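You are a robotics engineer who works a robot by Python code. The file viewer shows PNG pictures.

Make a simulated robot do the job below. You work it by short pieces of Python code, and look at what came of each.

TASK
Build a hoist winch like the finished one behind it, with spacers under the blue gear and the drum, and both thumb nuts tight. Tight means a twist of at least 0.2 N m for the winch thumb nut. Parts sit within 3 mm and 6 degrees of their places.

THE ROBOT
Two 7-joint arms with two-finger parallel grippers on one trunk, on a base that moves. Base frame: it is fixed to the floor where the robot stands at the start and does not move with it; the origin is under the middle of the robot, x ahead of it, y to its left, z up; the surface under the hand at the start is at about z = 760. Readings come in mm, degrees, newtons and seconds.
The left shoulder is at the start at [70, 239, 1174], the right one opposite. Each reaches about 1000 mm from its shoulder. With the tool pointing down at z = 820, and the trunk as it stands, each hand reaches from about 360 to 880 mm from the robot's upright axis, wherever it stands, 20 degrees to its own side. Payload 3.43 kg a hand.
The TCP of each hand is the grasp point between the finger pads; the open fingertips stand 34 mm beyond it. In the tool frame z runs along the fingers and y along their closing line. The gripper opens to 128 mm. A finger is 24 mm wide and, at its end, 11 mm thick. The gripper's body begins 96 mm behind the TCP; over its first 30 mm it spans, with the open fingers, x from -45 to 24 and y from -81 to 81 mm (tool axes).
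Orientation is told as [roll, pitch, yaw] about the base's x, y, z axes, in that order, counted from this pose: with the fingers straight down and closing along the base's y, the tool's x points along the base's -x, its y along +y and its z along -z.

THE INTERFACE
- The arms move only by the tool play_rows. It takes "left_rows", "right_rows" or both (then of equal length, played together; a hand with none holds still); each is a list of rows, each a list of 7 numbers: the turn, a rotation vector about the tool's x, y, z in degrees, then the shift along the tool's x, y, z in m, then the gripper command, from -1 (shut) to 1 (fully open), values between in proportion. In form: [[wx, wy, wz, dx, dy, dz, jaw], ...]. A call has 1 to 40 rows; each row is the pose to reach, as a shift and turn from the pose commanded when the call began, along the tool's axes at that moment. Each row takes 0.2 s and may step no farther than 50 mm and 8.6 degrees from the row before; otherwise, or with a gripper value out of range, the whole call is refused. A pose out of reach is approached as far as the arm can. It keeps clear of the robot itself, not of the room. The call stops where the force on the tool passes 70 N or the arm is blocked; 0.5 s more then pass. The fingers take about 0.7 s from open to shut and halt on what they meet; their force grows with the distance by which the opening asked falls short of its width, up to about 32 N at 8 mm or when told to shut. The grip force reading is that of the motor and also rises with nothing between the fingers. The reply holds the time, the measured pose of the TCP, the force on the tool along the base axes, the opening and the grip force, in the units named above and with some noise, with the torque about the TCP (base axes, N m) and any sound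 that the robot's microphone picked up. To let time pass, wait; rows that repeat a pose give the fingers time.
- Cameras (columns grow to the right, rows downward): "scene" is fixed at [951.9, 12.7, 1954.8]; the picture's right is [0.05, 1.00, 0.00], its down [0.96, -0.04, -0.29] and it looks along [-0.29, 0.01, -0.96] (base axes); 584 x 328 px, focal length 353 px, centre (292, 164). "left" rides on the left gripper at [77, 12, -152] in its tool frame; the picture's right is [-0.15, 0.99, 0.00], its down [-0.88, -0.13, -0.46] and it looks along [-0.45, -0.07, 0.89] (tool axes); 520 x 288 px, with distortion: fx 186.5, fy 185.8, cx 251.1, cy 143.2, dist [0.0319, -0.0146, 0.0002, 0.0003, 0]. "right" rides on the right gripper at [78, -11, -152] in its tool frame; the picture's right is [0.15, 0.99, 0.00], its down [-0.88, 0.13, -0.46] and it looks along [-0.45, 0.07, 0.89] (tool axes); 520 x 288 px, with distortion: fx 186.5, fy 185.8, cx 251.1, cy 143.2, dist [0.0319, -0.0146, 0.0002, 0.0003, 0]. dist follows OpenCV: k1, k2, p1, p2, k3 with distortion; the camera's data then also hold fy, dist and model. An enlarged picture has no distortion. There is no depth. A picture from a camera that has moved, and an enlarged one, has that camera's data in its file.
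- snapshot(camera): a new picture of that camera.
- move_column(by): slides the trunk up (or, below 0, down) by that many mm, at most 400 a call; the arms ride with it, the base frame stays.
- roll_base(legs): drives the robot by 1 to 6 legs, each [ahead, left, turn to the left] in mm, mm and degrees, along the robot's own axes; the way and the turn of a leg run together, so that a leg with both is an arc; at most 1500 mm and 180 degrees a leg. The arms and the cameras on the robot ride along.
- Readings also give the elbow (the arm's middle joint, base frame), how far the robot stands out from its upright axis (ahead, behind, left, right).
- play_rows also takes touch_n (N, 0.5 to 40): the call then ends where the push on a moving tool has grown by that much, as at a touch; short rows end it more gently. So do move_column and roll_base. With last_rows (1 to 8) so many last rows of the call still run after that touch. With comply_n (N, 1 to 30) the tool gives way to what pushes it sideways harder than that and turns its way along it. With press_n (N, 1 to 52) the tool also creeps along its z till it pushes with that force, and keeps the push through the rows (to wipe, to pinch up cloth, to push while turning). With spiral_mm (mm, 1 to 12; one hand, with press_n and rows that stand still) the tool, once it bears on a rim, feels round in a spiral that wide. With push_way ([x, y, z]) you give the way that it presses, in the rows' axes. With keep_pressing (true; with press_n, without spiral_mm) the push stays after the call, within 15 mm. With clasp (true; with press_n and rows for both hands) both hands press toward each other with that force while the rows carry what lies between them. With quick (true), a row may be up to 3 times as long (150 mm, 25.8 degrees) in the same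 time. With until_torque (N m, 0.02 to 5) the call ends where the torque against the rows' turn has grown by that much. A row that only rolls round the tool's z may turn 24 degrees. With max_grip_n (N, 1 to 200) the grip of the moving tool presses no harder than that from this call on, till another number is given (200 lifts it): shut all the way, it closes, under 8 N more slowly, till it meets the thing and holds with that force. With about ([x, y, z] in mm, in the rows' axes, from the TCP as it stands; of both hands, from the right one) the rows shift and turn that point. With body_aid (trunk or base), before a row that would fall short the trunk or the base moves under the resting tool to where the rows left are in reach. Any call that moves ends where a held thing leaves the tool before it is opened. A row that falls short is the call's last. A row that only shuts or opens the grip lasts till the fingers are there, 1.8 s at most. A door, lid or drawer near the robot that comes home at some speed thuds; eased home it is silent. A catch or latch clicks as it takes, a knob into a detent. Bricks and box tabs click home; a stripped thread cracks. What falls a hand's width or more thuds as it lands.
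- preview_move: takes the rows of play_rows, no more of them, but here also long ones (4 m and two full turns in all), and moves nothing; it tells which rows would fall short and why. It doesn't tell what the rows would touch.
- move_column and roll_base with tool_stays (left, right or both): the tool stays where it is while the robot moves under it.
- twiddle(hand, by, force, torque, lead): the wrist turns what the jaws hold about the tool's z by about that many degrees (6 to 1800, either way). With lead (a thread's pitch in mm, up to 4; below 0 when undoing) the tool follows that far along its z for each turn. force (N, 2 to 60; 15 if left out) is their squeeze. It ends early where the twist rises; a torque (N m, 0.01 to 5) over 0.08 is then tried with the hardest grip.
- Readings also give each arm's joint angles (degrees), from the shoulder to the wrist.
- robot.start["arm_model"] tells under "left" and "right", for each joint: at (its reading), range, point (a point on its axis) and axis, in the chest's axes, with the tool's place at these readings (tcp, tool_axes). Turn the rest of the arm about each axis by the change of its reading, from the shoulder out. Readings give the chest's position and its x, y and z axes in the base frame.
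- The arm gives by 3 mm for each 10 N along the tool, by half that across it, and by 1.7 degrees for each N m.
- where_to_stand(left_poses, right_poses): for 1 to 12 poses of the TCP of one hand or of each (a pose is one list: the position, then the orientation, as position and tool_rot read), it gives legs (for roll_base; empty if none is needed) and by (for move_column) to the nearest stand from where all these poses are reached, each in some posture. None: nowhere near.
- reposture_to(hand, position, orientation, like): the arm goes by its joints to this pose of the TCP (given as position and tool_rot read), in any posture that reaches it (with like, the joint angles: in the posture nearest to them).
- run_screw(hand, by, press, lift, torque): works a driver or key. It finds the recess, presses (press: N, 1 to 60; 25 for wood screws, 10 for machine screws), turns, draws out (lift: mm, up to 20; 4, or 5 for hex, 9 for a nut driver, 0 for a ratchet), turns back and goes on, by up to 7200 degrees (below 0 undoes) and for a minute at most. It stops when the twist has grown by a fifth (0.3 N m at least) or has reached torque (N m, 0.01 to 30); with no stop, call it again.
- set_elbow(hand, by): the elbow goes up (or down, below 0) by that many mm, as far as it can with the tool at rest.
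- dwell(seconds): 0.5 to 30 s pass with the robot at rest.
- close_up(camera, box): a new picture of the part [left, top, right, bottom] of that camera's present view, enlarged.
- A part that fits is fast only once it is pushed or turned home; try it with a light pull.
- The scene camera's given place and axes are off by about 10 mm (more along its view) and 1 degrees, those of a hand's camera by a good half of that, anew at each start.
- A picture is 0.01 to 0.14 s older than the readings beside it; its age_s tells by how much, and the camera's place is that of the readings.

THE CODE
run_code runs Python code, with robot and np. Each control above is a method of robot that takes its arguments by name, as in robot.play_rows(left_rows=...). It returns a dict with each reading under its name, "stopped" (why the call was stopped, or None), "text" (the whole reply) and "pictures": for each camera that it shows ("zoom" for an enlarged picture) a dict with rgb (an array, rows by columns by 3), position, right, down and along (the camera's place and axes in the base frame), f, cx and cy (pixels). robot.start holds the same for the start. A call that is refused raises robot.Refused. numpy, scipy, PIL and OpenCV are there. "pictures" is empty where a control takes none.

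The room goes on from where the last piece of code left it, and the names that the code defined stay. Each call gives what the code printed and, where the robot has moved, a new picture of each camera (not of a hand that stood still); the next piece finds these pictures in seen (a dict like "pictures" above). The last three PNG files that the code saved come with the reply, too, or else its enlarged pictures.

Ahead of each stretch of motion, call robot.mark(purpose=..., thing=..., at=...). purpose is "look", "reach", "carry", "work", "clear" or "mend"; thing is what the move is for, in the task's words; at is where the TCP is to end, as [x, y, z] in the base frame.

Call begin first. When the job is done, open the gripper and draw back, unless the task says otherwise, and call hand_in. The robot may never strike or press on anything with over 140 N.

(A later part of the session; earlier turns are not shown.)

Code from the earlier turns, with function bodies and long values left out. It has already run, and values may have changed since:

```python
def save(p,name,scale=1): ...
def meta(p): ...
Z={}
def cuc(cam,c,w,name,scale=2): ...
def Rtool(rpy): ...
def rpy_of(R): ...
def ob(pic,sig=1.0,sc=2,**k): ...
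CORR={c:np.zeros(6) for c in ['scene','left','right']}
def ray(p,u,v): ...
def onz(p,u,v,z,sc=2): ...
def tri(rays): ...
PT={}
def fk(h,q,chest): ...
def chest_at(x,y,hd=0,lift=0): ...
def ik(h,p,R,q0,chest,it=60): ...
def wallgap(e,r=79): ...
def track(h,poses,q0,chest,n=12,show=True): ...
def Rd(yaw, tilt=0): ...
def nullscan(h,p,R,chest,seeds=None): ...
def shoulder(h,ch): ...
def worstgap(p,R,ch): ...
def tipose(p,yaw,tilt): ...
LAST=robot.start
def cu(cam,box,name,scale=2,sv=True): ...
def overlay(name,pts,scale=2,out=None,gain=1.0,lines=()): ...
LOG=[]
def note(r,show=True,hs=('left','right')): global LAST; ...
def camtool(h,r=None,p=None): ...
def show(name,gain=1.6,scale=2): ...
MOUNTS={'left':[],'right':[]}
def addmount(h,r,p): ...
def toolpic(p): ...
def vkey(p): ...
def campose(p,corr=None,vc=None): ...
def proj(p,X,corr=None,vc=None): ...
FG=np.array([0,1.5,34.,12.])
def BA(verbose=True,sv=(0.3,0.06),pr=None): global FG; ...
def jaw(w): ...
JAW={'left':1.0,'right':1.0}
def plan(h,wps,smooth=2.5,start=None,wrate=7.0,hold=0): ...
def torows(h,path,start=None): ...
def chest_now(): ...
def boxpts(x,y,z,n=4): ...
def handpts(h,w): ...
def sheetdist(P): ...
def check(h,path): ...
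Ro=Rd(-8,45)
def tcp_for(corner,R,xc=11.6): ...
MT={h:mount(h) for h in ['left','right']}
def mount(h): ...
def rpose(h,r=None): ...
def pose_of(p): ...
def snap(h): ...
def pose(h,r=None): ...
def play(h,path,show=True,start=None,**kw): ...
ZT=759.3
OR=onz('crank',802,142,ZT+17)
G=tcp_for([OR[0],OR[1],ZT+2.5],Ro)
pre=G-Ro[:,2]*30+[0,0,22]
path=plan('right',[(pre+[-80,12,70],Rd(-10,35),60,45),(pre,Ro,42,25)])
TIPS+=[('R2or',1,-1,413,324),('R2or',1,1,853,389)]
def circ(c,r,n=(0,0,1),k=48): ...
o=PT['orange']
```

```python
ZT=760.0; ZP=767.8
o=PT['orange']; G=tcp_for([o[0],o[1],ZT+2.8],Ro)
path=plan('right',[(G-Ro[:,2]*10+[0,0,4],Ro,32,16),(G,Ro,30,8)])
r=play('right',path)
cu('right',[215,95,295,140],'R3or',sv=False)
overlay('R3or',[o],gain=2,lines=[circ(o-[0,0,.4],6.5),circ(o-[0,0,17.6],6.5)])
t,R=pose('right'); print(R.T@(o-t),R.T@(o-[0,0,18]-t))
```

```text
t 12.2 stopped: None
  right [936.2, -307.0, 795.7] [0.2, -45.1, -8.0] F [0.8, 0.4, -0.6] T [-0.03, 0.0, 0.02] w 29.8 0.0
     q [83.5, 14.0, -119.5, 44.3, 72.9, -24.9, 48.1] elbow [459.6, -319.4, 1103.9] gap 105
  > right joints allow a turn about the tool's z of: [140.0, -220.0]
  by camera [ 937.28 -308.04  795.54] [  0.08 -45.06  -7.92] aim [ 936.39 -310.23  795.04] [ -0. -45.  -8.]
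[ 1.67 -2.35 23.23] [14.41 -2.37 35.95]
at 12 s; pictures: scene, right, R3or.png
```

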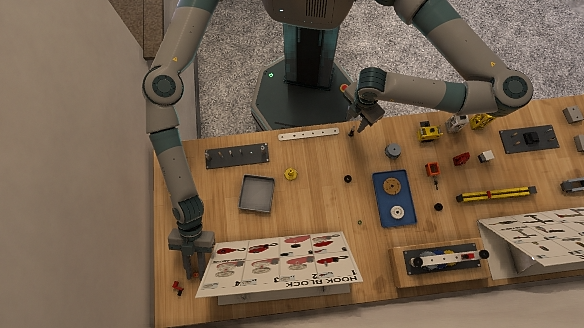

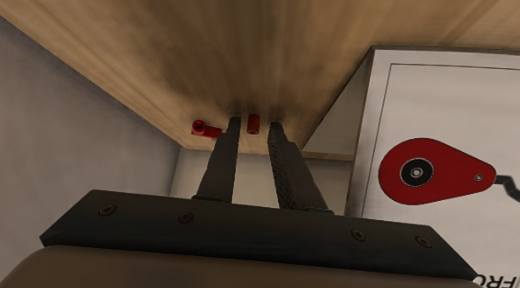

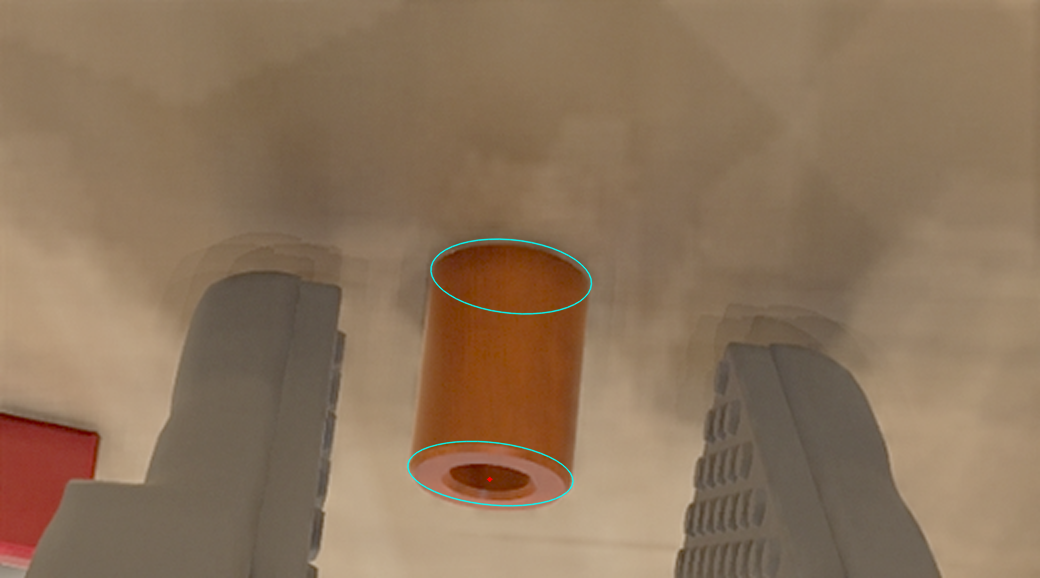

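```python
t,R=pose('right'); G2=t+R@[0,-2.1,0]
path=[(G2,R,jaw(24)),(G2,R,jaw(20)),(G2,R,-1.0),(G2,R,-1.0)]
r=play('right',path)
cu('right',[215,95,295,140],'R4or',sv=False)
overlay('R4or',[o],gain=2,lines=[circ(o-[0,0,.4],6.5),circ(o-[0,0,17.6],6.5)])
t,R=pose('right'); print(R.T@(o-t),R.T@(o-[0,0,18]-t))
```

```text
t 14.2 stopped: None
  right [935.2, -309.5, 794.2] [0.1, -44.9, -7.9] F [-0.6, -0.3, -0.3] T [-0.02, -0.01, -0.03] w 11.7 32.0
     q [83.4, 14.1, -119.3, 44.2, 73.4, -25.0, 47.4] elbow [460.6, -324.7, 1104.2] gap 99
  > right joints allow a turn about the tool's z of: [140.0, -220.0]
  by camera [ 935.08 -311.66  794.22] [  0.   -44.84  -7.83] aim [ 936.99 -310.12  795.54] [  0.08 -45.06  -7.92]
[-0.53  1.55 23.49] [12.16  1.55 36.25]
at 14 s; pictures: scene, right, R4or.png
```

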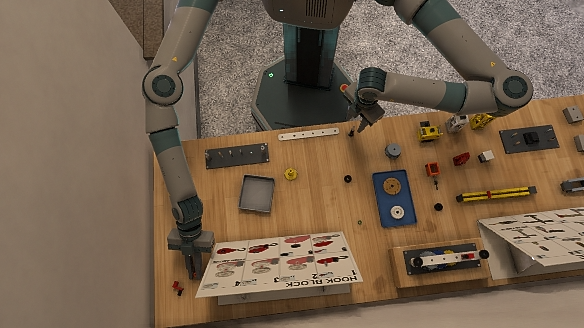

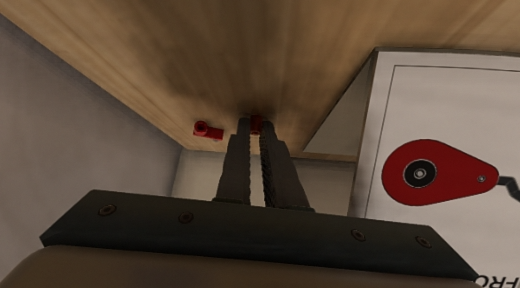

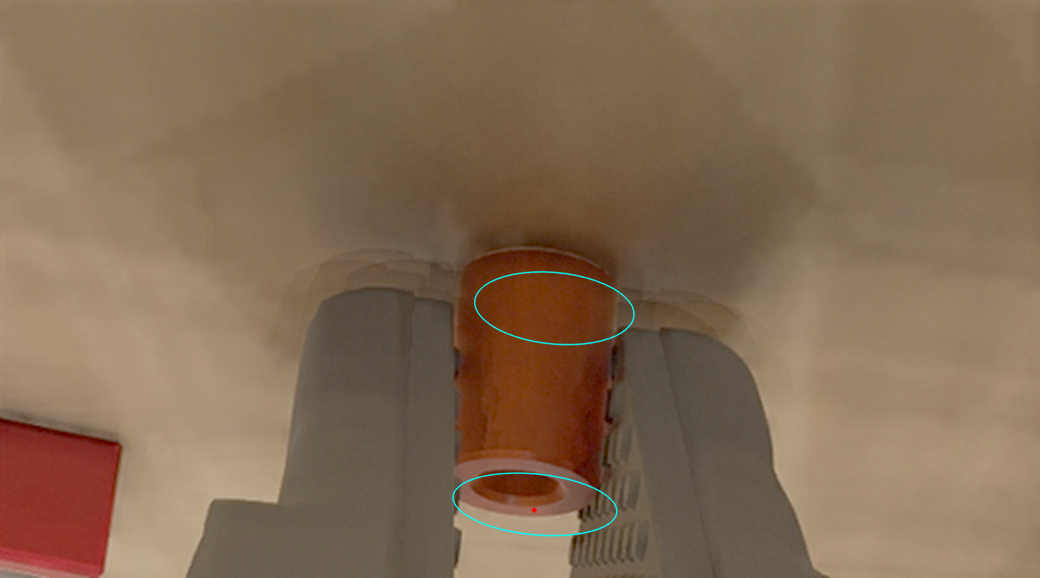

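```python
c=onz('R2cr',666,294,761); print(c)
for k in ['R3or','R4or']: print(k,proj(Z[k],c)*2, Z[k]['position'],Z[k]['along'],Z[k]['age_s'])
cu('right',[215,95,295,140],'R4orb',sv=False); k='R4orb'
print(k,proj(Z[k],c)*2, Z[k]['position'],Z[k]['along'],Z[k]['age_s'], pose('right')[0])
overlay('R4orb',[o,c],gain=2,lines=[circ(o-[0,0,.4],6.5),circ(o-[0,0,17.6],6.5)])
print(meta(seen['right'])['position'])
for r_ in LOG[-3:]:
    print(r_['chest position'],r_['chest axes'],r_['robot x, y, heading'],r_['right_position'],fk('right',r_['right_joint angles'],(np.array(r_['chest position']),np.array(r_['chest axes']).T))[0])
```

```text
[ 990.64 -353.13  761.  ]
R3or [ 96.77 433.24] [ 774.4 -297.2  848.4] [ 0.95 -0.06 -0.31] 0.031
R4or [135.05 459.8 ] [ 772.4 -300.9  847.7] [ 0.95 -0.06 -0.31] 0.05
R4orb [135.05 459.8 ] [ 772.4 -300.9  847.7] [ 0.95 -0.06 -0.31] 0.05 [ 935.08 -311.66  794.22]
[ 772.4 -300.9  847.7]
[74.2, 108.6, 1167.9] [[0.966, -0.2585, -0.0044], [0.2585, 0.966, -0.0006], [0.0044, -0.0006, 1.0]] [68.1, 110.8, -15.1] [912.0, -310.0, 838.3] [ 909.92 -309.56  843.59]
[74.3, 108.7, 1167.9] [[0.966, -0.2585, -0.0045], [0.2585, 0.966, -0.0007], [0.0045, -0.0004, 1.0]] [68.1, 110.8, -15.1] [936.2, -307.0, 795.7] [ 932.6  -307.21  800.31]
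[74.3, 108.7, 1167.9] [[0.966, -0.2585, -0.0044], [0.2585, 0.966, -0.0007], [0.0045, -0.0004, 1.0]] [68.1, 110.8, -15.1] [935.2, -309.5, 794.2] [ 931.86 -308.33  799.48]
at 14 s; pictures: R4orb.png
```

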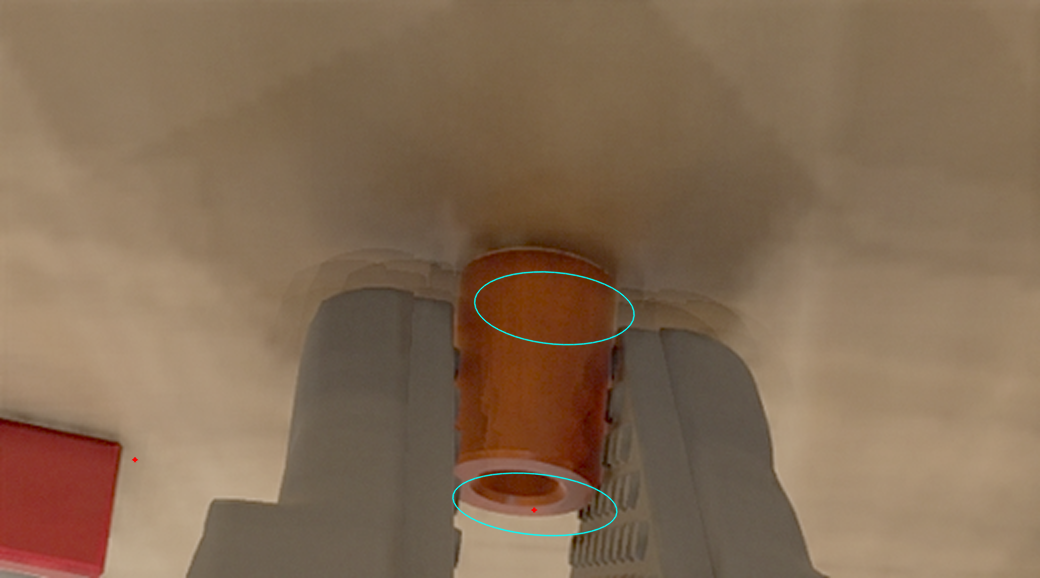

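```python
ob('R2cr',3,cc=(666,294)); ob('R3or',2,cc=(98,432),orange=(493,484)); ob('R4or',2,cc=(120,443))
s=BA(sv=(0.8,0.1),pr=['orange','hubend','A1','pin','s1'])
def check(h,path,pv=True):
    q=np.array(LAST[h+'_joint angles']);ch=chest_now();m=dict(wall=1e9,sheet=1e9,lowz=1e9,elb=1e9,worst=1e9,err=0)
    for p,R,j in path:
        P=handpts(h,0)@R.T+p
        m['wall']=min(m['wall'],(P[:,1]-(-498+0.06*(P[:,0]-545))).min());m['sheet']=min(m['sheet'],sheetdist(P).min());m['lowz']=min(m['lowz'],P[:,2].min())
        q,e=ik(h,p,R,q,ch);el=fk(h,q,ch)[2][3];m['elb']=min(m['elb'],wallgap(el));m['err']=max(m['err'],e)
        if h=='right':
            g=worstgap(p,R,ch)[0]
            if g is not None: m['worst']=min(m['worst'],g)
    print(len(path),'rows',{k:round(float(v),2) for k,v in m.items()},np.round(q),np.round(el))
    if pv: print(robot.preview_move(**{h+'_rows':torows(h,path)})['text'])
# spacer top in tool frame: on the ray of the last picture, depth as at the grasp
def toolray(name,u,v,sc=2): return ray(toolpic(Z[name]),u/sc,v/sc)
oo,dd=toolray('R4or',521,490); 
o3,_=campose(Z['R3or']); d3=np.linalg.norm(PT['orange']-o3); HO=oo+dd*(d3+0.4); print('held top',HO)
A1=PT['A1']
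for yaw in (-55,-65):
    Rp=Rd(yaw,45); top=A1+[0,0,18+5]; T=top-Rp@HO
    t,R=pose('right')
    path=plan('right',[(t+[-6,0,25],R,None,15),(t+[-130,40,95],Rd(yaw*0.7,45),None,45),(T+[60,0,25],Rp,None,45),(T+[0,0,10],Rp,None,25),(T,Rp,None,8)])
    check('right',path); print([worstgap(p,R,chest_now())[0] for p,R,j in path])
```

```text
rms 0.5248852516666929 max 3.111229848534549 FG [ 0.04  0.87 33.9  11.7 ]
scene [-2.32  3.37 -0.81  0.09 -0.46  0.82] [2.23 2.71 1.46 0.14 0.1  0.07]
left [ 1.2   0.8   2.39 -0.35  0.5   0.07] [0.34 0.62 1.   0.13 0.09 0.08]
right [-4.56  0.34  4.36  0.52  0.21 -0.06] [0.37 0.69 0.95 0.15 0.1  0.08]
left [ 448.9  277.4 1204.7] [-0.05 -0.27  0.14 -0.02  0.04 -0.05]
left [ 462.4  307.7 1037.7] [ 0.34  0.19 -0.01 -0.01  0.02 -0.03]
left [ 576.   259.9 1205.1] [ 0.01 -0.08 -0.03  0.02 -0.01  0.06]
right [ 411.  -196.1 1221.5] [ 0.27  0.2  -0.3  -0.05  0.06  0.04]
right [ 416.9 -186.2 1222.3] [-0.4  -0.16  0.11  0.07 -0.03 -0.01]
right [ 751.7 -299.   892. ] [-0.19 -0.15 -0.3   0.02 -0.04 -0.  ]
right [ 772.4 -300.9  847.7] [ 0.84  0.68  0.16 -0.04  0.05 -0.  ]
right [ 774.4 -297.2  848.4] [-0.46 -0.52  0.11  0.03 -0.01  0.  ]
orange [ 951.96 -312.72  777.73] [1.15 0.51 0.87]
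hubend [ 968.8  -374.8   768.09] [1.22 0.65 0.93]
A1 [ 558.29 -227.46  822.42] [0.79 0.55 1.18]
pin [498.59 235.98 834.39] [0.65 0.51 1.19]
s1 [ 531.53 -284.09  767.53] [0.9  0.64 1.24]
held top [ 1.21  0.21 23.09]
17 rows {'wall': 90.39, 'sheet': 19.9, 'lowz': 819.8, 'elb': 50.13, 'worst': 19.0, 'err': 0.0} [  96.   22. -122.  127.   52. -102.  151.] [ 435. -375. 1190.]
every row is in reach
[99, 91, 75, 58, 46, 41, 37, 33, 28, 25, 25, 25, 24, 20, 19, 19, 19]
18 rows {'wall': 90.39, 'sheet': 19.89, 'lowz': 819.79, 'elb': 66.38, 'worst': 36.0, 'err': 0.0} [  95.   19. -121.  122.   60. -104.  156.] [ 445. -358. 1189.]
every row is in reach
[99, 91, 77, 64, 55, 51, 52, 52, 50, 46, 44, 45, 45, 42, 38, 37, 36, 37]
at 14 s; pictures: scene
```

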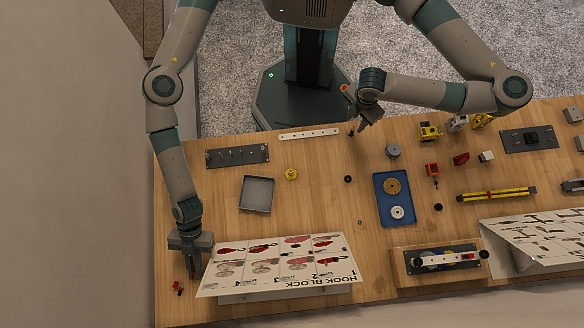

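```python
Rp=Rd(-58,45); top=A1+[0,0,18+6]; T=top-Rp@HO
t,R=pose('right')
path=plan('right',[(t+[-12,0,20],R,None,14),(t+[-130,40,95],Rd(-42,45),None,45),(T+[60,0,25],Rp,None,42),(T+[0,0,10],Rp,None,22),(T,Rp,None,7)],hold=1)
check('right',path,pv=False)
robot.mark(purpose='carry',thing='orange spacer',at=(T-[0,0,60]).tolist())
r=play('right',path)
cu('right',[205,70,305,150],'R5',sv=False); overlay('R5',[A1,PT['A2'],PT['P1'],PT['s1'],PT['s4']],gain=1.8)
cuc('scene',(222,153),50,'S5'); overlay('S5',[A1,PT['A2'],top],gain=1.4)
```

```text
19 rows {'wall': 90.44, 'sheet': 20.33, 'lowz': 819.26, 'elb': 54.3, 'worst': 24.0, 'err': 0.0} [  95.   21. -121.  126.   54. -103.  152.] [ 438. -371. 1189.]
t 18.8 stopped: None
  right [548.5, -212.0, 861.8] [0.4, -44.8, -58.1] F [0.8, -0.2, 0.0] T [-0.01, -0.01, 0.0] w 11.7 31.8
     q [93.7, 21.6, -120.2, 126.3, 53.2, -104.8, 152.4] elbow [434.3, -372.4, 1181.3] gap 53
  > right joints allow a turn about the tool's z of: [30.0, -340.0]
  by camera [ 550.69 -213.74  861.67] [  0.04 -44.89 -58.03] aim [ 549.92 -214.46  863.61] [ -0. -45. -58.]
at 19 s; pictures: scene, right, R5.png, S5.png
```

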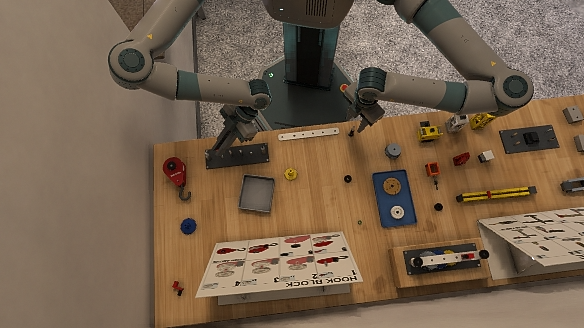

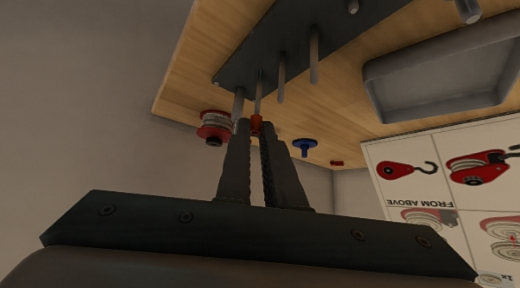

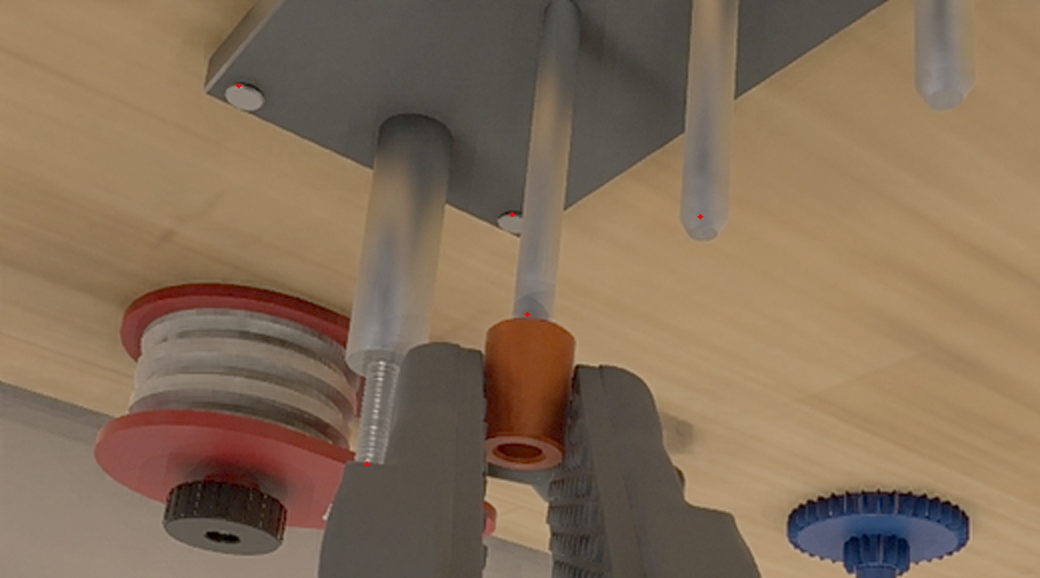

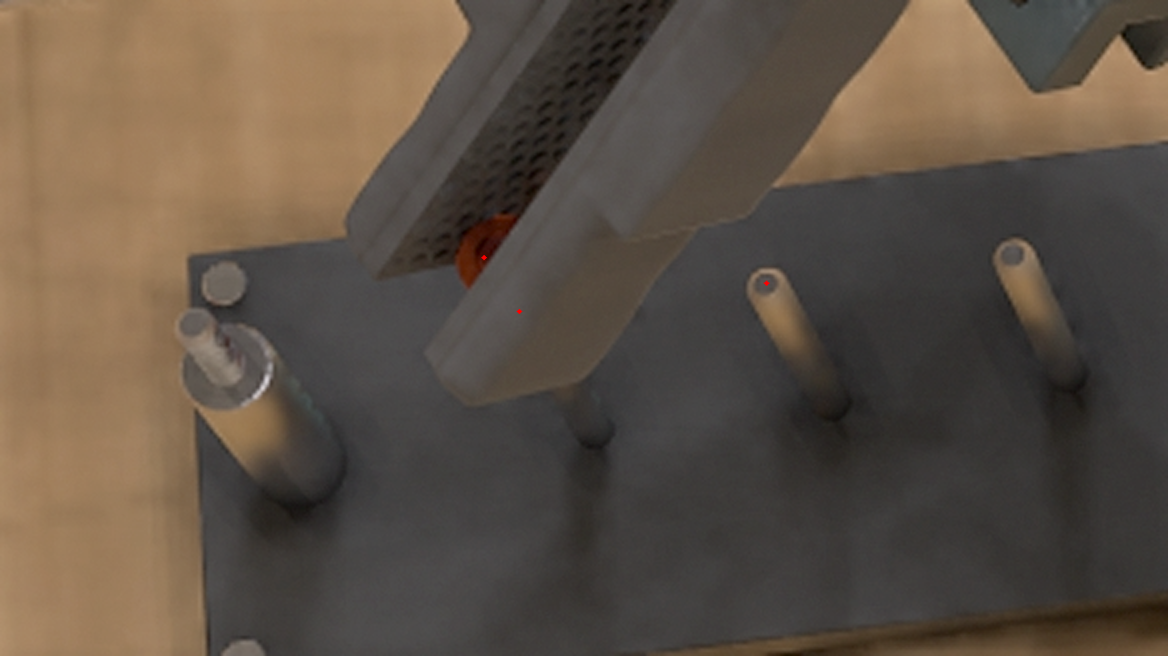

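```python
cu('right',[330,0,500,60],'R5b',sv=False); overlay('R5b',[PT['A4'],PT['P2']],gain=1.8)
cu('right',[230,100,280,140],'R5c',sv=False); show('R5c',1.8)
cuc('scene',(218.5,150.5),16,'S5b',sv=False); show('S5b',1.8)
```

```text
Traceback (most recent call last):
  File "code36", line 4, in <module>
    cuc('scene',(218.5,150.5),16,'S5b',sv=False); show('S5b',1.8)
    ~~~^^^^^^^^^^^^^^^^^^^^^^^^^^^^^^^^^^^^^^^^^
TypeError: cuc() got an unexpected keyword argument 'sv'
at 19 s; pictures: R5b.png, R5c.png
```

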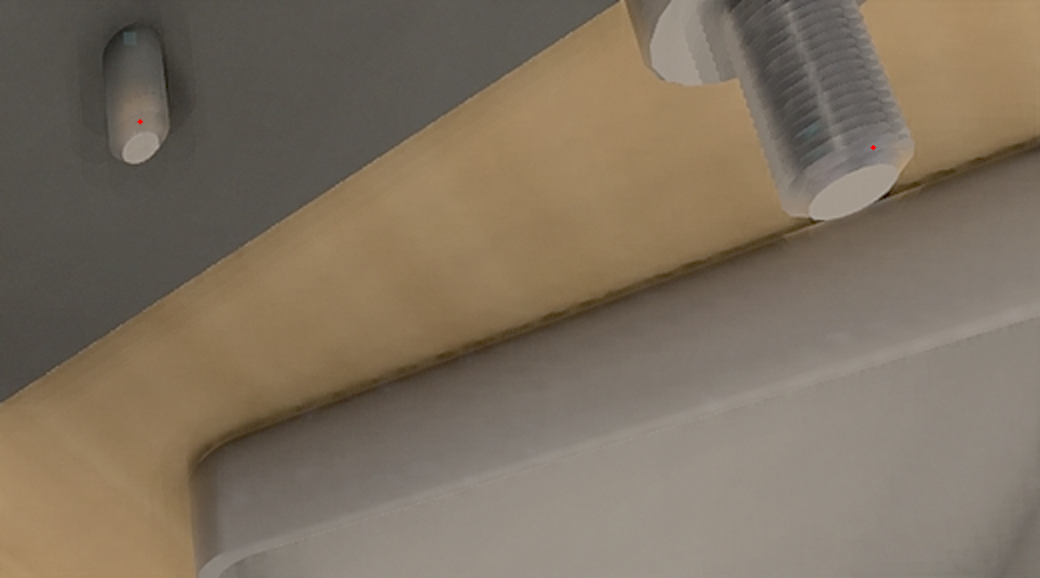

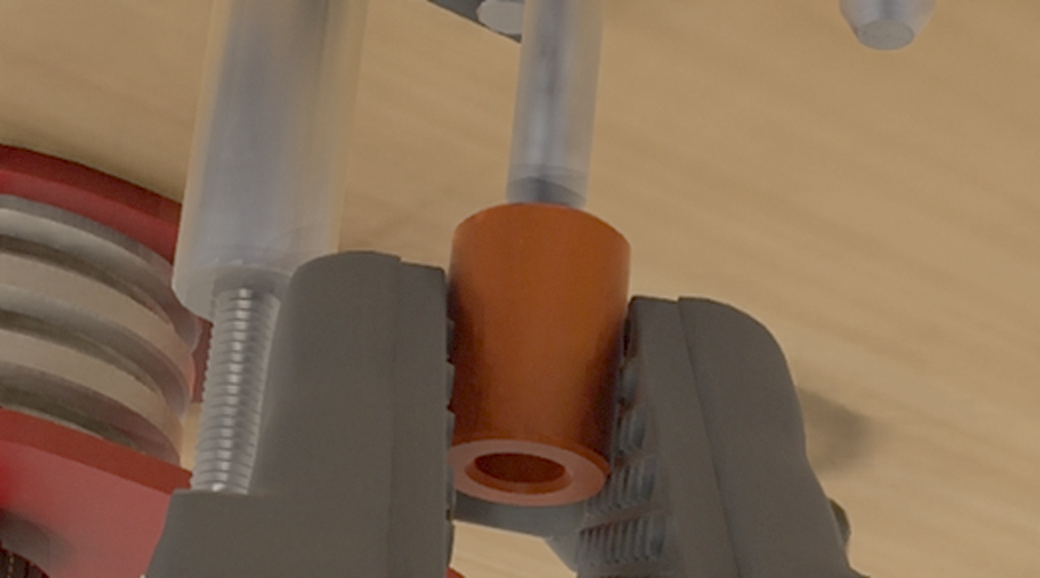

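```python
def cuc(cam,c,w,name,scale=2,sv=True):
    h=w*328/584
    return cu(cam,[c[0]-w/2,c[1]-h/2,c[0]+w/2,c[1]+h/2],name,scale,sv)
ob('R5',A3=(944,101),s1=(244,96),s4=(518,222)); ob('R5b',A4=(141,148),P2=(853,193)); ob('R5c',2,A2=(886,34))
ob('S5',2,A2=(766,283),A3=(1012,255),P1=(194,325),s1=(224,283))
s=BA(sv=(0.8,0.1),pr=['A1','A2','A3','A4','P1','P2','s1','s4'])
A1=PT['A1']
oo,dd=toolray('R5c',522,473); dist=np.linalg.norm(HO-oo); print('held',oo+dd*dist)
oc,dc=ray(Z['R5c'],522/2,473/2); X=oc+dc*dist; print(X,X-A1)
cuc('scene',(218.5,150.5),16,'S5b',sv=False)
overlay('S5b',[X],gain=1.8,lines=[circ(X-[0,0,.2],6.3),circ(X,3.9)])
overlay('R5c',[X,A1],gain=1.8,lines=[circ(X-[0,0,.2],6.3),circ(X-[0,0,17.8],6.3),circ(A1-[0,0,3],3)])
```

```text
rms 0.5527053267530362 max 3.1457874202195057 FG [ 0.04  0.97 33.49 11.75]
scene [-1.69  0.6  -1.66 -0.04 -0.49  0.78] [2.11 2.28 1.4  0.11 0.1  0.06]
left [ 0.97  0.65  1.4  -0.46  0.57  0.05] [0.32 0.59 0.87 0.11 0.08 0.08]
right [-4.56 -0.15  3.39  0.32  0.21 -0.11] [0.33 0.58 0.8  0.1  0.09 0.08]
left [ 448.9  277.4 1204.7] [-0.14 -0.33  0.11 -0.04  0.02 -0.07]
left [ 462.4  307.7 1037.7] [ 0.33  0.54 -0.03 -0.02  0.03 -0.02]
left [ 576.   259.9 1205.1] [-0.12  0.04 -0.25  0.02 -0.02  0.06]
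right [ 411.  -196.1 1221.5] [ 0.22  0.36 -0.13 -0.02  0.07  0.04]
right [ 416.9 -186.2 1222.3] [-0.49 -0.    0.16  0.1  -0.    0.01]
right [454.7 -81.9 915. ] [-0.04 -0.67 -0.85 -0.05 -0.05 -0.04]
right [ 751.7 -299.   892. ] [-0.23 -0.12 -0.1   0.02 -0.04  0.  ]
right [ 772.4 -300.9  847.7] [ 0.82  0.7   0.15 -0.04  0.05 -0.  ]
right [ 774.4 -297.2  848.4] [-0.51 -0.51  0.2   0.02 -0.01  0.  ]
A1 [ 558.83 -227.4   823.6 ] [0.64 0.5  0.97]
A2 [ 556.73 -191.43  823.68] [0.62 0.47 0.96]
A3 [ 554.52 -155.58  823.7 ] [0.6  0.44 0.96]
A4 [ 552.62 -124.25  783.5 ] [0.62 0.43 1.  ]
P1 [ 561.77 -271.69  834.86] [0.65 0.54 0.96]
P2 [549.7  -80.17 834.67] [0.56 0.41 0.95]
s1 [ 532.23 -284.07  768.68] [0.7  0.58 1.01]
s4 [ 592.37 -280.25  768.71] [0.72 0.56 1.01]
held [ 1.47  0.23 23.19]
[ 558.24 -226.01  843.99] [-0.59  1.39 20.39]
at 19 s; pictures: S5b.png, R5c.png
```

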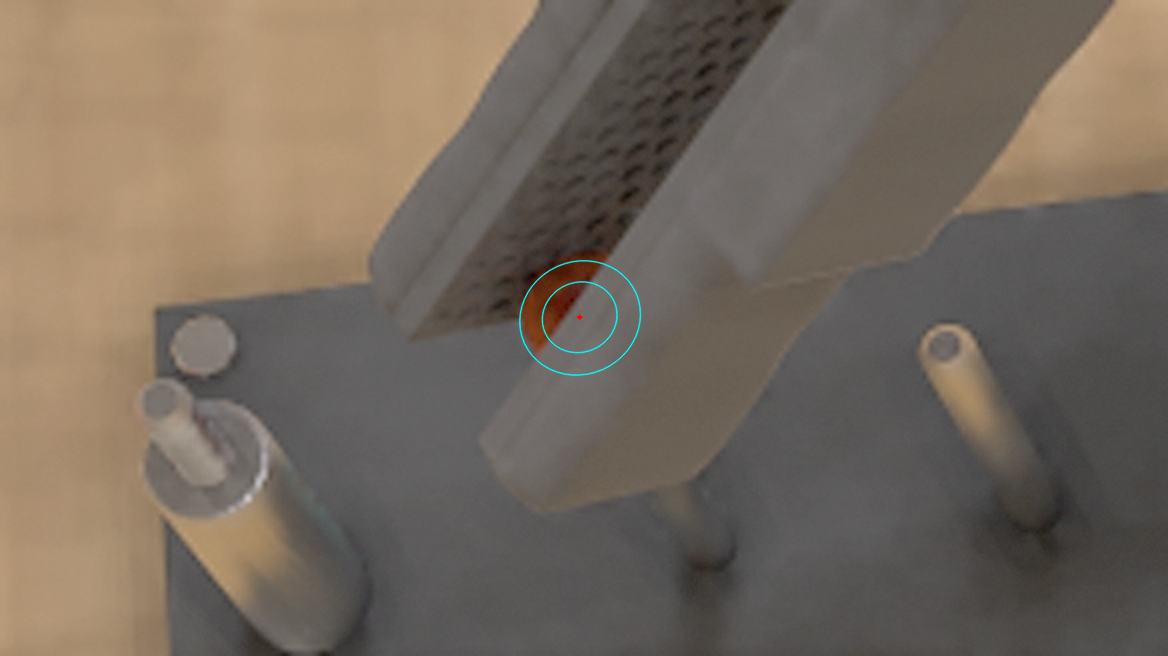

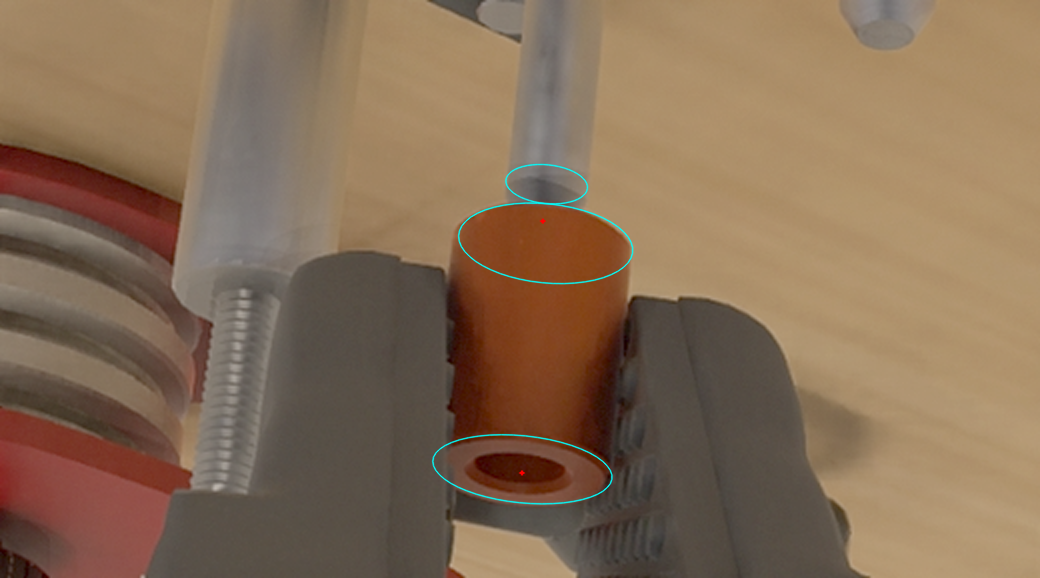

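```python
def steps(segs):
    z=0;out=[]
    for d,s in segs:
        n=int(np.ceil(d/s-1e-6)); out+=[z+d*(i+1)/n for i in range(n)]; z+=d
    return out
t,R=pose('right'); d=np.array([0.85,-1.4,0])
path=[(t+d,R,-1.0)]+[(t+d-[0,0,z],R,-1.0) for z in steps([(7.5,1.5),(45,5),(4.5,1.5)])]
path+=[path[-1]]*2
r=play('right',path,start=(t,R),touch_n=8)
cu('right',[200,85,310,150],'R6',sv=False); show('R6',1.8)
```

```text
t 22.1 stopped: stopped in row 14 (right hand): the force on the tool changed by as much as was asked; the commanded pose now lies on the row's line, as far along as the tool got
  right [550.8, -214.3, 825.4] [0.3, -44.8, -58.1] F [-0.5, -1.3, -0.4] T [-0.02, 0.01, 0.0] w 11.7 31.8
     q [90.1, 21.0, -122.3, 123.6, 49.4, -103.5, 152.9] elbow [437.6, -369.8, 1155.6] gap 56
  > right joints allow a turn about the tool's z of: [30.0, -340.0]
  > stopped in row 14 (right hand): the force on the tool changed by as much as was asked; the commanded pose now lies on the row's line, as far along as the tool got
  by camera [ 551.38 -214.14  826.25] [ -0.03 -44.85 -58.03] aim [ 551.54 -215.14  804.67] [  0.04 -44.89 -58.03]
at 22 s; pictures: scene, right, R6.png
```

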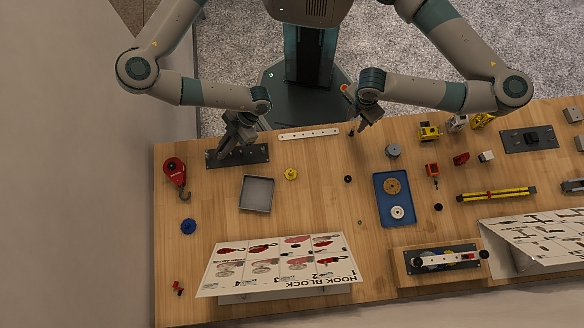

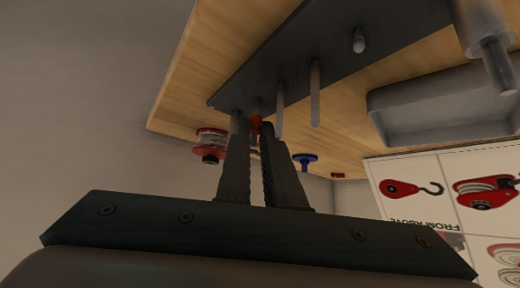

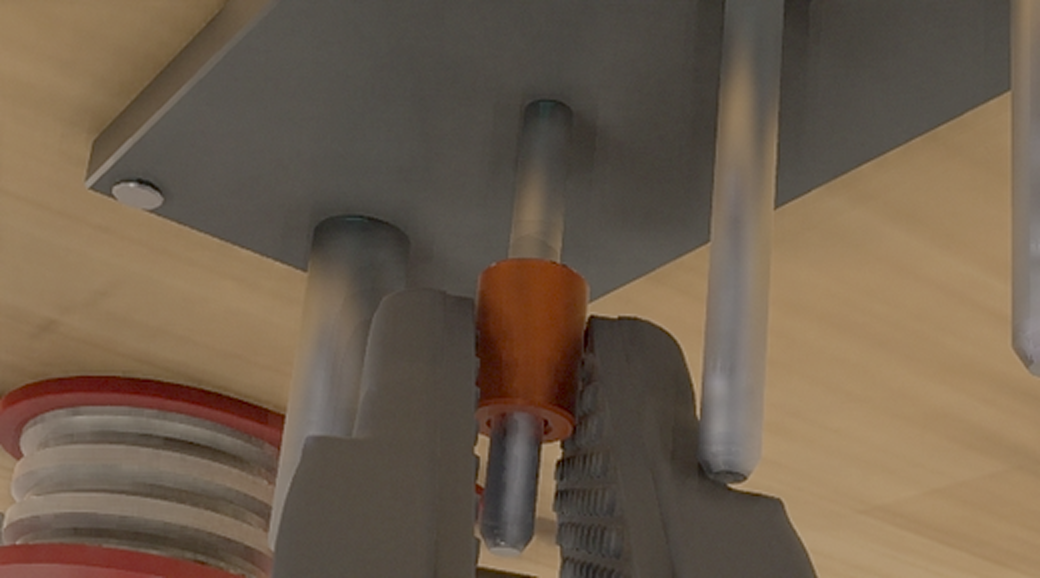

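```python
B=PT['blue']; A2=PT['A2']; print(B)
ch=chest_now()
for tilt,yw in [(20,-87),(25,-87),(25,-80),(15,-87)]:
    Rb=Rd(-25,tilt); Rq=Rd(yw,tilt)
    print(tilt,yw,worstgap(tcp_for([B[0],B[1],780],Rb),Rb,ch),worstgap(tcp_for([B[0],B[1],830],Rb),Rb,ch),worstgap(tcp_for([A2[0],A2[1],796],Rq),Rq,ch),worstgap(tcp_for([A2[0],A2[1],850],Rq),Rq,ch))
    track('right',[('pick',tcp_for([B[0],B[1],780],Rb),Rb),('over',tcp_for([A2[0],A2[1],850],Rq),Rq),('down',tcp_for([A2[0],A2[1],796],Rq),Rq)],LAST['right_joint angles'],ch)
```

```text
[ 794.29 -342.71  797.05]
20 -87 (19, 679) (11, 671) (18, 492) (14, 482)
pick       [  91.   26. -117.   66.   85.  -54.   57.] elbow [ 421. -398. 1166.] gap 4 err 0.0
over       [ 103.   24. -118.  113.   85.  -84.  160.] elbow [ 420. -387. 1249.] gap 18 err 0.0
down       [  98.   23. -120.  111.   80.  -81.  161.] elbow [ 429. -382. 1213.] gap 40 err 0.0
25 -87 (7, 660) (0, 651) (33, 495) (29, 484)
pick       [  93.   27. -121.   72.   77.  -50.   66.] elbow [ 414. -406. 1175.] gap 5 err 0.0
over       [ 102.   21. -117.  113.   84.  -89.  162.] elbow [ 432. -371. 1241.] gap 18 err 0.0
down       [  97.   20. -120.  111.   79.  -86.  164.] elbow [ 441. -365. 1205.] gap 55 err 0.0
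25 -80 (7, 660) (0, 651) (29, 483) (25, 471)
pick       [  93.   27. -121.   72.   77.  -50.   66.] elbow [ 414. -406. 1175.] gap 5 err 0.0
over       [ 102.   22. -118.  115.   81.  -88.  158.] elbow [ 429. -375. 1243.] gap 16 err 0.0
down       [  97.   21. -120.  113.   75.  -85.  159.] elbow [ 438. -369. 1207.] gap 51 err 0.0
15 -87 (34, 700) (26, 693) (3, 491) (-1, 481)
pick       [  90.   24. -114.   59.   91.  -59.   48.] elbow [ 429. -385. 1156.] gap 4 err 0.0
over       [ 104.   27. -118.  113.   87.  -79.  157.] elbow [ 406. -404. 1252.] gap 14 err 0.0
down       [  99.   26. -120.  111.   82.  -76.  158.] elbow [ 417. -399. 1217.] gap 24 err 0.0
at 22 s; pictures: none, as the robot has not moved
```

```python
def segdist(a,b,c,d):
    s=np.linspace(0,1,30)[:,None]; P=a+(b-a)*s; Q=c+(d-c)*s
    return np.linalg.norm(P[:,None]-Q[None],axis=2).min()
def armsep(qr,ql,ch):
    tr,Rr,pr,_=fk('right',qr,ch); tl,Rl,pl,_=fk('left',ql,ch)
    A=[(pr[1],pr[3]),(pr[3],pr[5]),(pr[5],tr-Rr[:,2]*100)]; Bq=[(pl[1],pl[3]),(pl[3],pl[5]),(pl[5],tl-Rl[:,2]*100)]
    return min(segdist(*a,*b) for a in A for b in Bq)
ql=track('left',[('A2',(556,-191,875),Rd(-87))],LAST['left_joint angles'],ch)
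for yw,tilt,up in [(-45,20,60),(-45,20,120),(-30,15,100),(-20,10,100),(-60,20,120)]:
    Rb=Rd(yw,tilt); W=tcp_for([B[0],B[1],780+up],Rb)
    qr=track('right',[('wait',W,Rb)],LAST['right_joint angles'],ch)
    print('   ',yw,tilt,up,worstgap(W,Rb,ch),'sep',armsep(qr,ql,ch))
```

```text
A2         [ 84.  -5. -91.  81.  84. -88.  14.] elbow [ 589.  145. 1124.] gap 562 err 0.0
wait       [  94.   24. -112.   66.   82.  -67.   76.] elbow [ 427. -388. 1187.] gap 10 err 0.0
    -45 20 60 (31, 680) sep 148.4103863133312
wait       [  98.   25. -110.   67.   84.  -72.   74.] elbow [ 422. -392. 1219.] gap 6 err 0.0
    -45 20 120 (27, 677) sep 163.56395613601623
wait       [  97.   25. -110.   62.   92.  -68.   53.] elbow [ 421. -394. 1208.] gap -1 err 0.0
    -30 15 100 (26, 690) sep 175.30835189739574
wait       [  96.   23. -109.   54.   99.  -71.   36.] elbow [ 431. -381. 1202.] gap -4 err 0.0
    -20 10 100 (39, 711) sep 181.32138941042498
wait       [  97.   22. -108.   62.   82.  -78.   87.] elbow [ 435. -373. 1211.] gap 15 err 0.0
    -60 20 120 (46, 690) sep 154.9100901755652
at 22 s; pictures: none, as the robot has not moved
```

```python
t,R=pose('right')
Rb=Rd(-50,18); W=tcp_for([B[0],B[1]+10,780+105],Rb)
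rel=[(t+[0,0,1.5],R,jaw(18)),(t+[0,0,2],R,jaw(22)),(t+[0,0,2],R,jaw(22))]
JAW['right']=jaw(22)
path=rel+plan('right',[(t+[0,0,55],R,22,22),((715,-215,915),Rd(-58,32),35,40),(W,Rb,40,35)],start=(t+[0,0,2],R))
check('right',path,pv=False); print([worstgap(p,R_,ch)[0] for p,R_,j in path])
```

```text
16 rows {'wall': 91.0, 'sheet': 133.09, 'lowz': 850.09, 'elb': 39.54, 'worst': 24.0, 'err': 0.0} [  95.   23. -105.   64.   82.  -76.   78.] [ 431. -382. 1197.]
[28, 28, 28, 28, 26, 25, 24, 26, 32, 41, 44, 40, 34, 34, 37, 40]
at 22 s; pictures: none, as the robot has not moved
```

```python
robot.mark(purpose='clear',thing='orange spacer',at=W.tolist())
r=play('right',path,start=(t,R))
cu('scene',[190,130,288,185],'S7',sv=False); show('S7',1.4)
cu('right',[200,60,320,130],'R7',sv=False); overlay('R7',[B],gain=1.8)
```

```text
t 25.9 stopped: None
  right [791.9, -333.1, 921.4] [0.5, -18.0, -50.1] F [0.3, -0.2, 0.3] T [-0.01, 0.06, 0.01] w 39.6 0.0
     q [94.4, 24.9, -103.4, 66.2, 80.5, -76.3, 78.8] elbow [421.8, -388.8, 1196.2] gap 38
  > right joints allow a turn about the tool's z of: [90.0, -250.0]
  by camera [ 792.17 -333.8   920.35] [  0.27 -17.93 -50.09] aim [ 794.63 -333.12  920.92] [ -0. -18. -50.]
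at 26 s; pictures: scene, right, S7.png, R7.png
```

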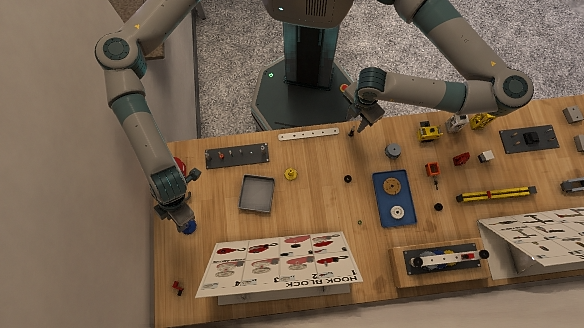

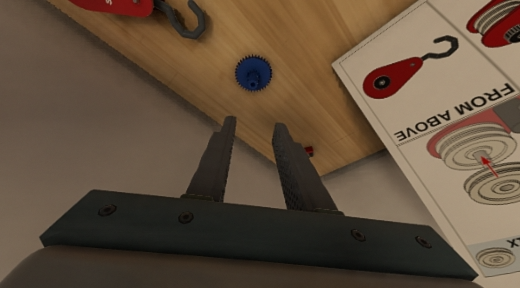

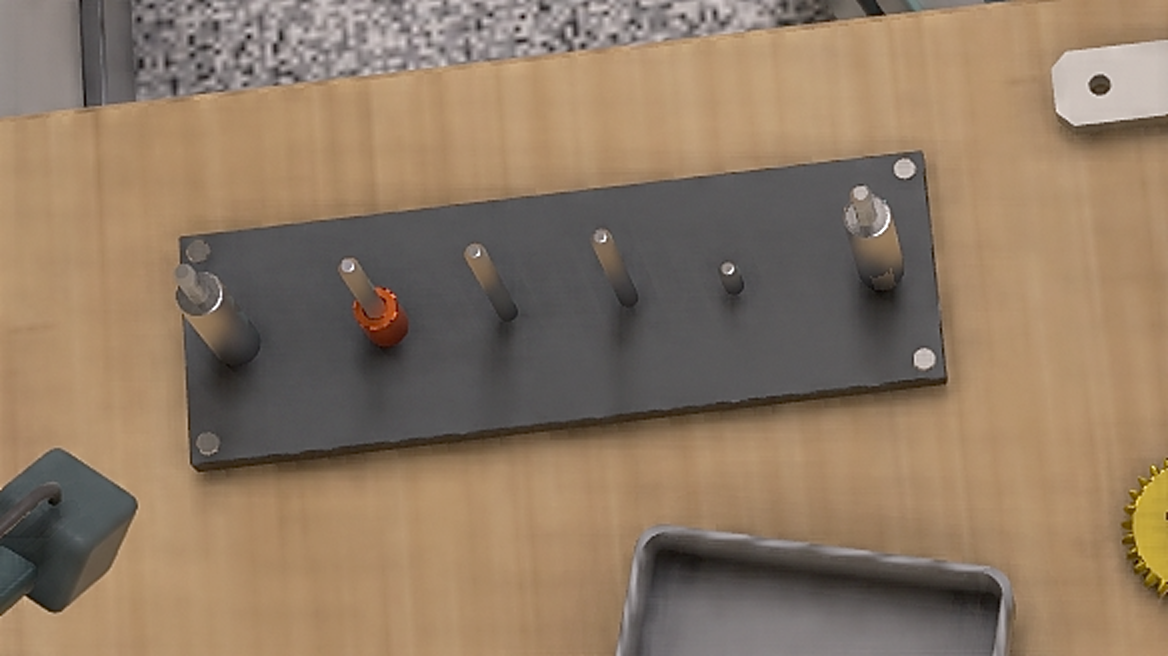

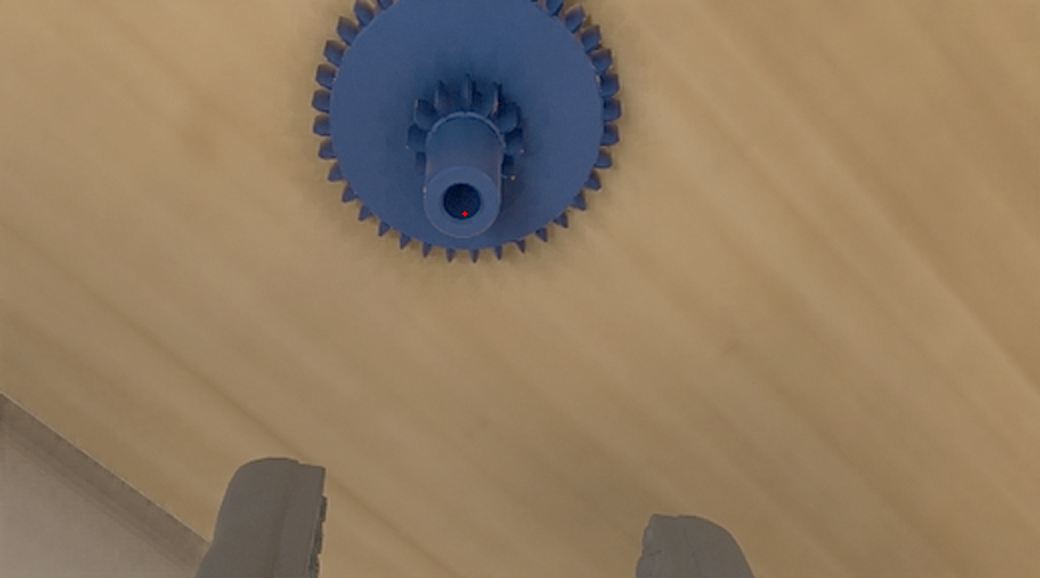

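```python
def truepose(name):
    p=Z[name]; o,Rc=campose(p); a,b=campose(toolpic(p)); R=Rc@b.T
    return o-R@a,R
t,R=truepose('L2pin'); pin=PT['pin']; print(t,rpy_of(R),pin,R.T@(pin-t),pose('left')[0],rpose('left')[0])
Rg=Rd(-55); G=np.array([pin[0],pin[1],ZT+0.7+16+34])
path=plan('left',[([pin[0],pin[1],t[2]-20],Rg,40,15),(G+[0,0,8],Rg,32,18),(G,Rg,30,8)],start=(t,R),smooth=2,hold=1)
robot.mark(purpose='reach',thing='pinion shaft',at=G.tolist())
r=play('left',path,start=(t,R))
cu('left',[200,85,310,160],'L8',sv=False); overlay('L8',[pin],gain=1.5)
```

```text
[497.03 236.4  885.61] [ -0.33  -0.05 -54.87] [498.75 235.83 835.39] [-1.41  1.36 50.21] [496.11 236.29 885.6 ] [496.8 236.4 886.4]
t 27.9 stopped: None
  left [497.5, 235.6, 812.4] [-0.2, 0.0, -54.8] F [0.6, 0.0, -0.2] T [-0.01, -0.01, -0.01] w 30.3 0.0
     q [72.8, 53.9, -95.8, 140.7, 68.2, -85.4, 48.3] elbow [538.4, 569.9, 1088.6] 
  > left joints allow a turn about the tool's z of: [230.0, -130.0]
  by camera [497.14 235.13 810.78] [ -0.13  -0.04 -54.96] aim [498.75 235.83 810.7 ] [  0.   0. -55.]
at 28 s; pictures: scene, left, L8.png
```

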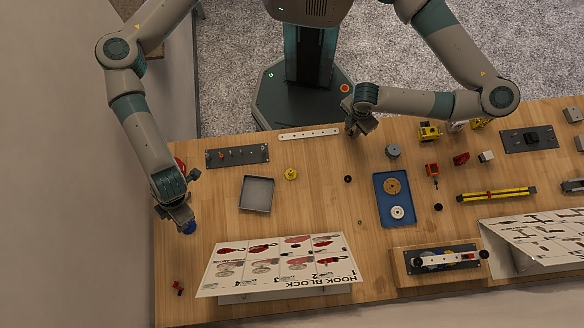

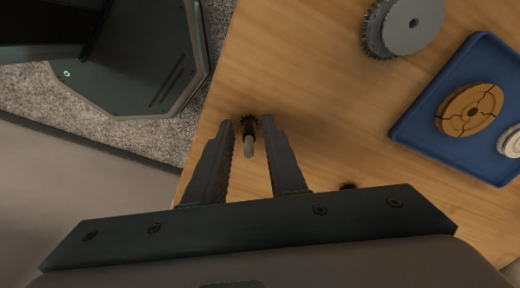

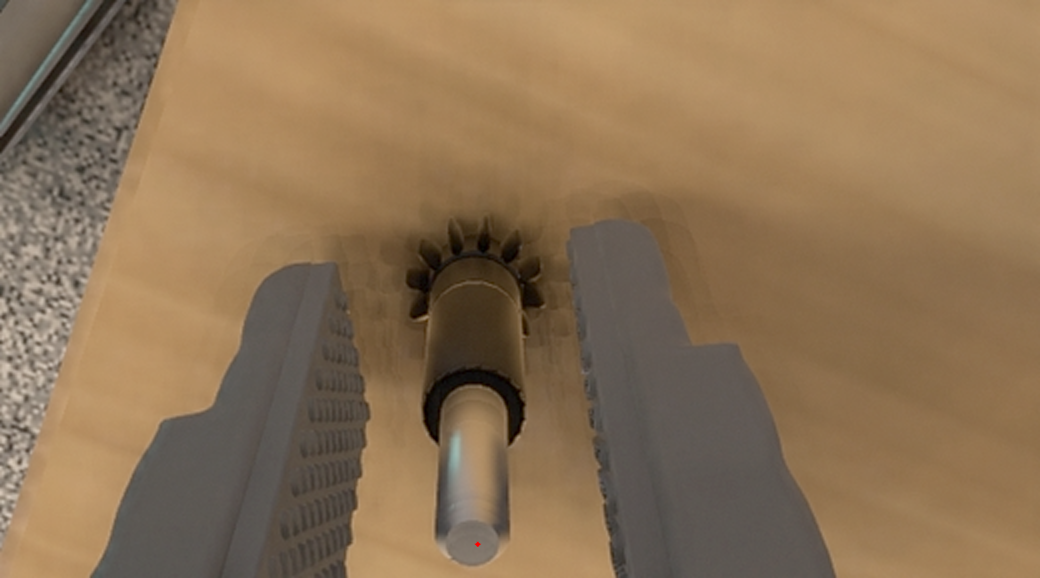

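```python
def intool(name,u,v,zt,sc=2):
    o,d=toolray(name,u,v,sc); return o+d*(zt-o[2])/d[2]
q=intool('L8',473,543,-(835.4-811.3)); print(q)
t,R=pose('left'); G2=t+R@[0,q[1]*0.8,0]
path=[(G2,R,jaw(24)),(G2,R,jaw(19)),(G2,R,-1.0),(G2,R,-1.0)]
r=play('left',path,start=(t,R))
cu('left',[200,85,310,160],'L9',sv=False); show('L9',1.5)
```

```text
[ -0.45   1.15 -24.1 ]
t 29.3 stopped: None
  left [499.2, 235.9, 812.2] [0.1, 0.3, -54.7] F [-0.6, 0.1, -0.2] T [-0.03, -0.01, 0.0] w 11.5 32.0
     q [73.0, 53.7, -95.8, 140.4, 68.4, -85.8, 48.3] elbow [539.9, 564.5, 1087.5] 
  > left joints allow a turn about the tool's z of: [230.0, -130.0]
  by camera [496.6  235.96 811.2 ] [  0.02   0.29 -54.82] aim [497.89 235.66 810.78] [ -0.13  -0.04 -54.96]
at 29 s; pictures: scene, left, L9.png
```

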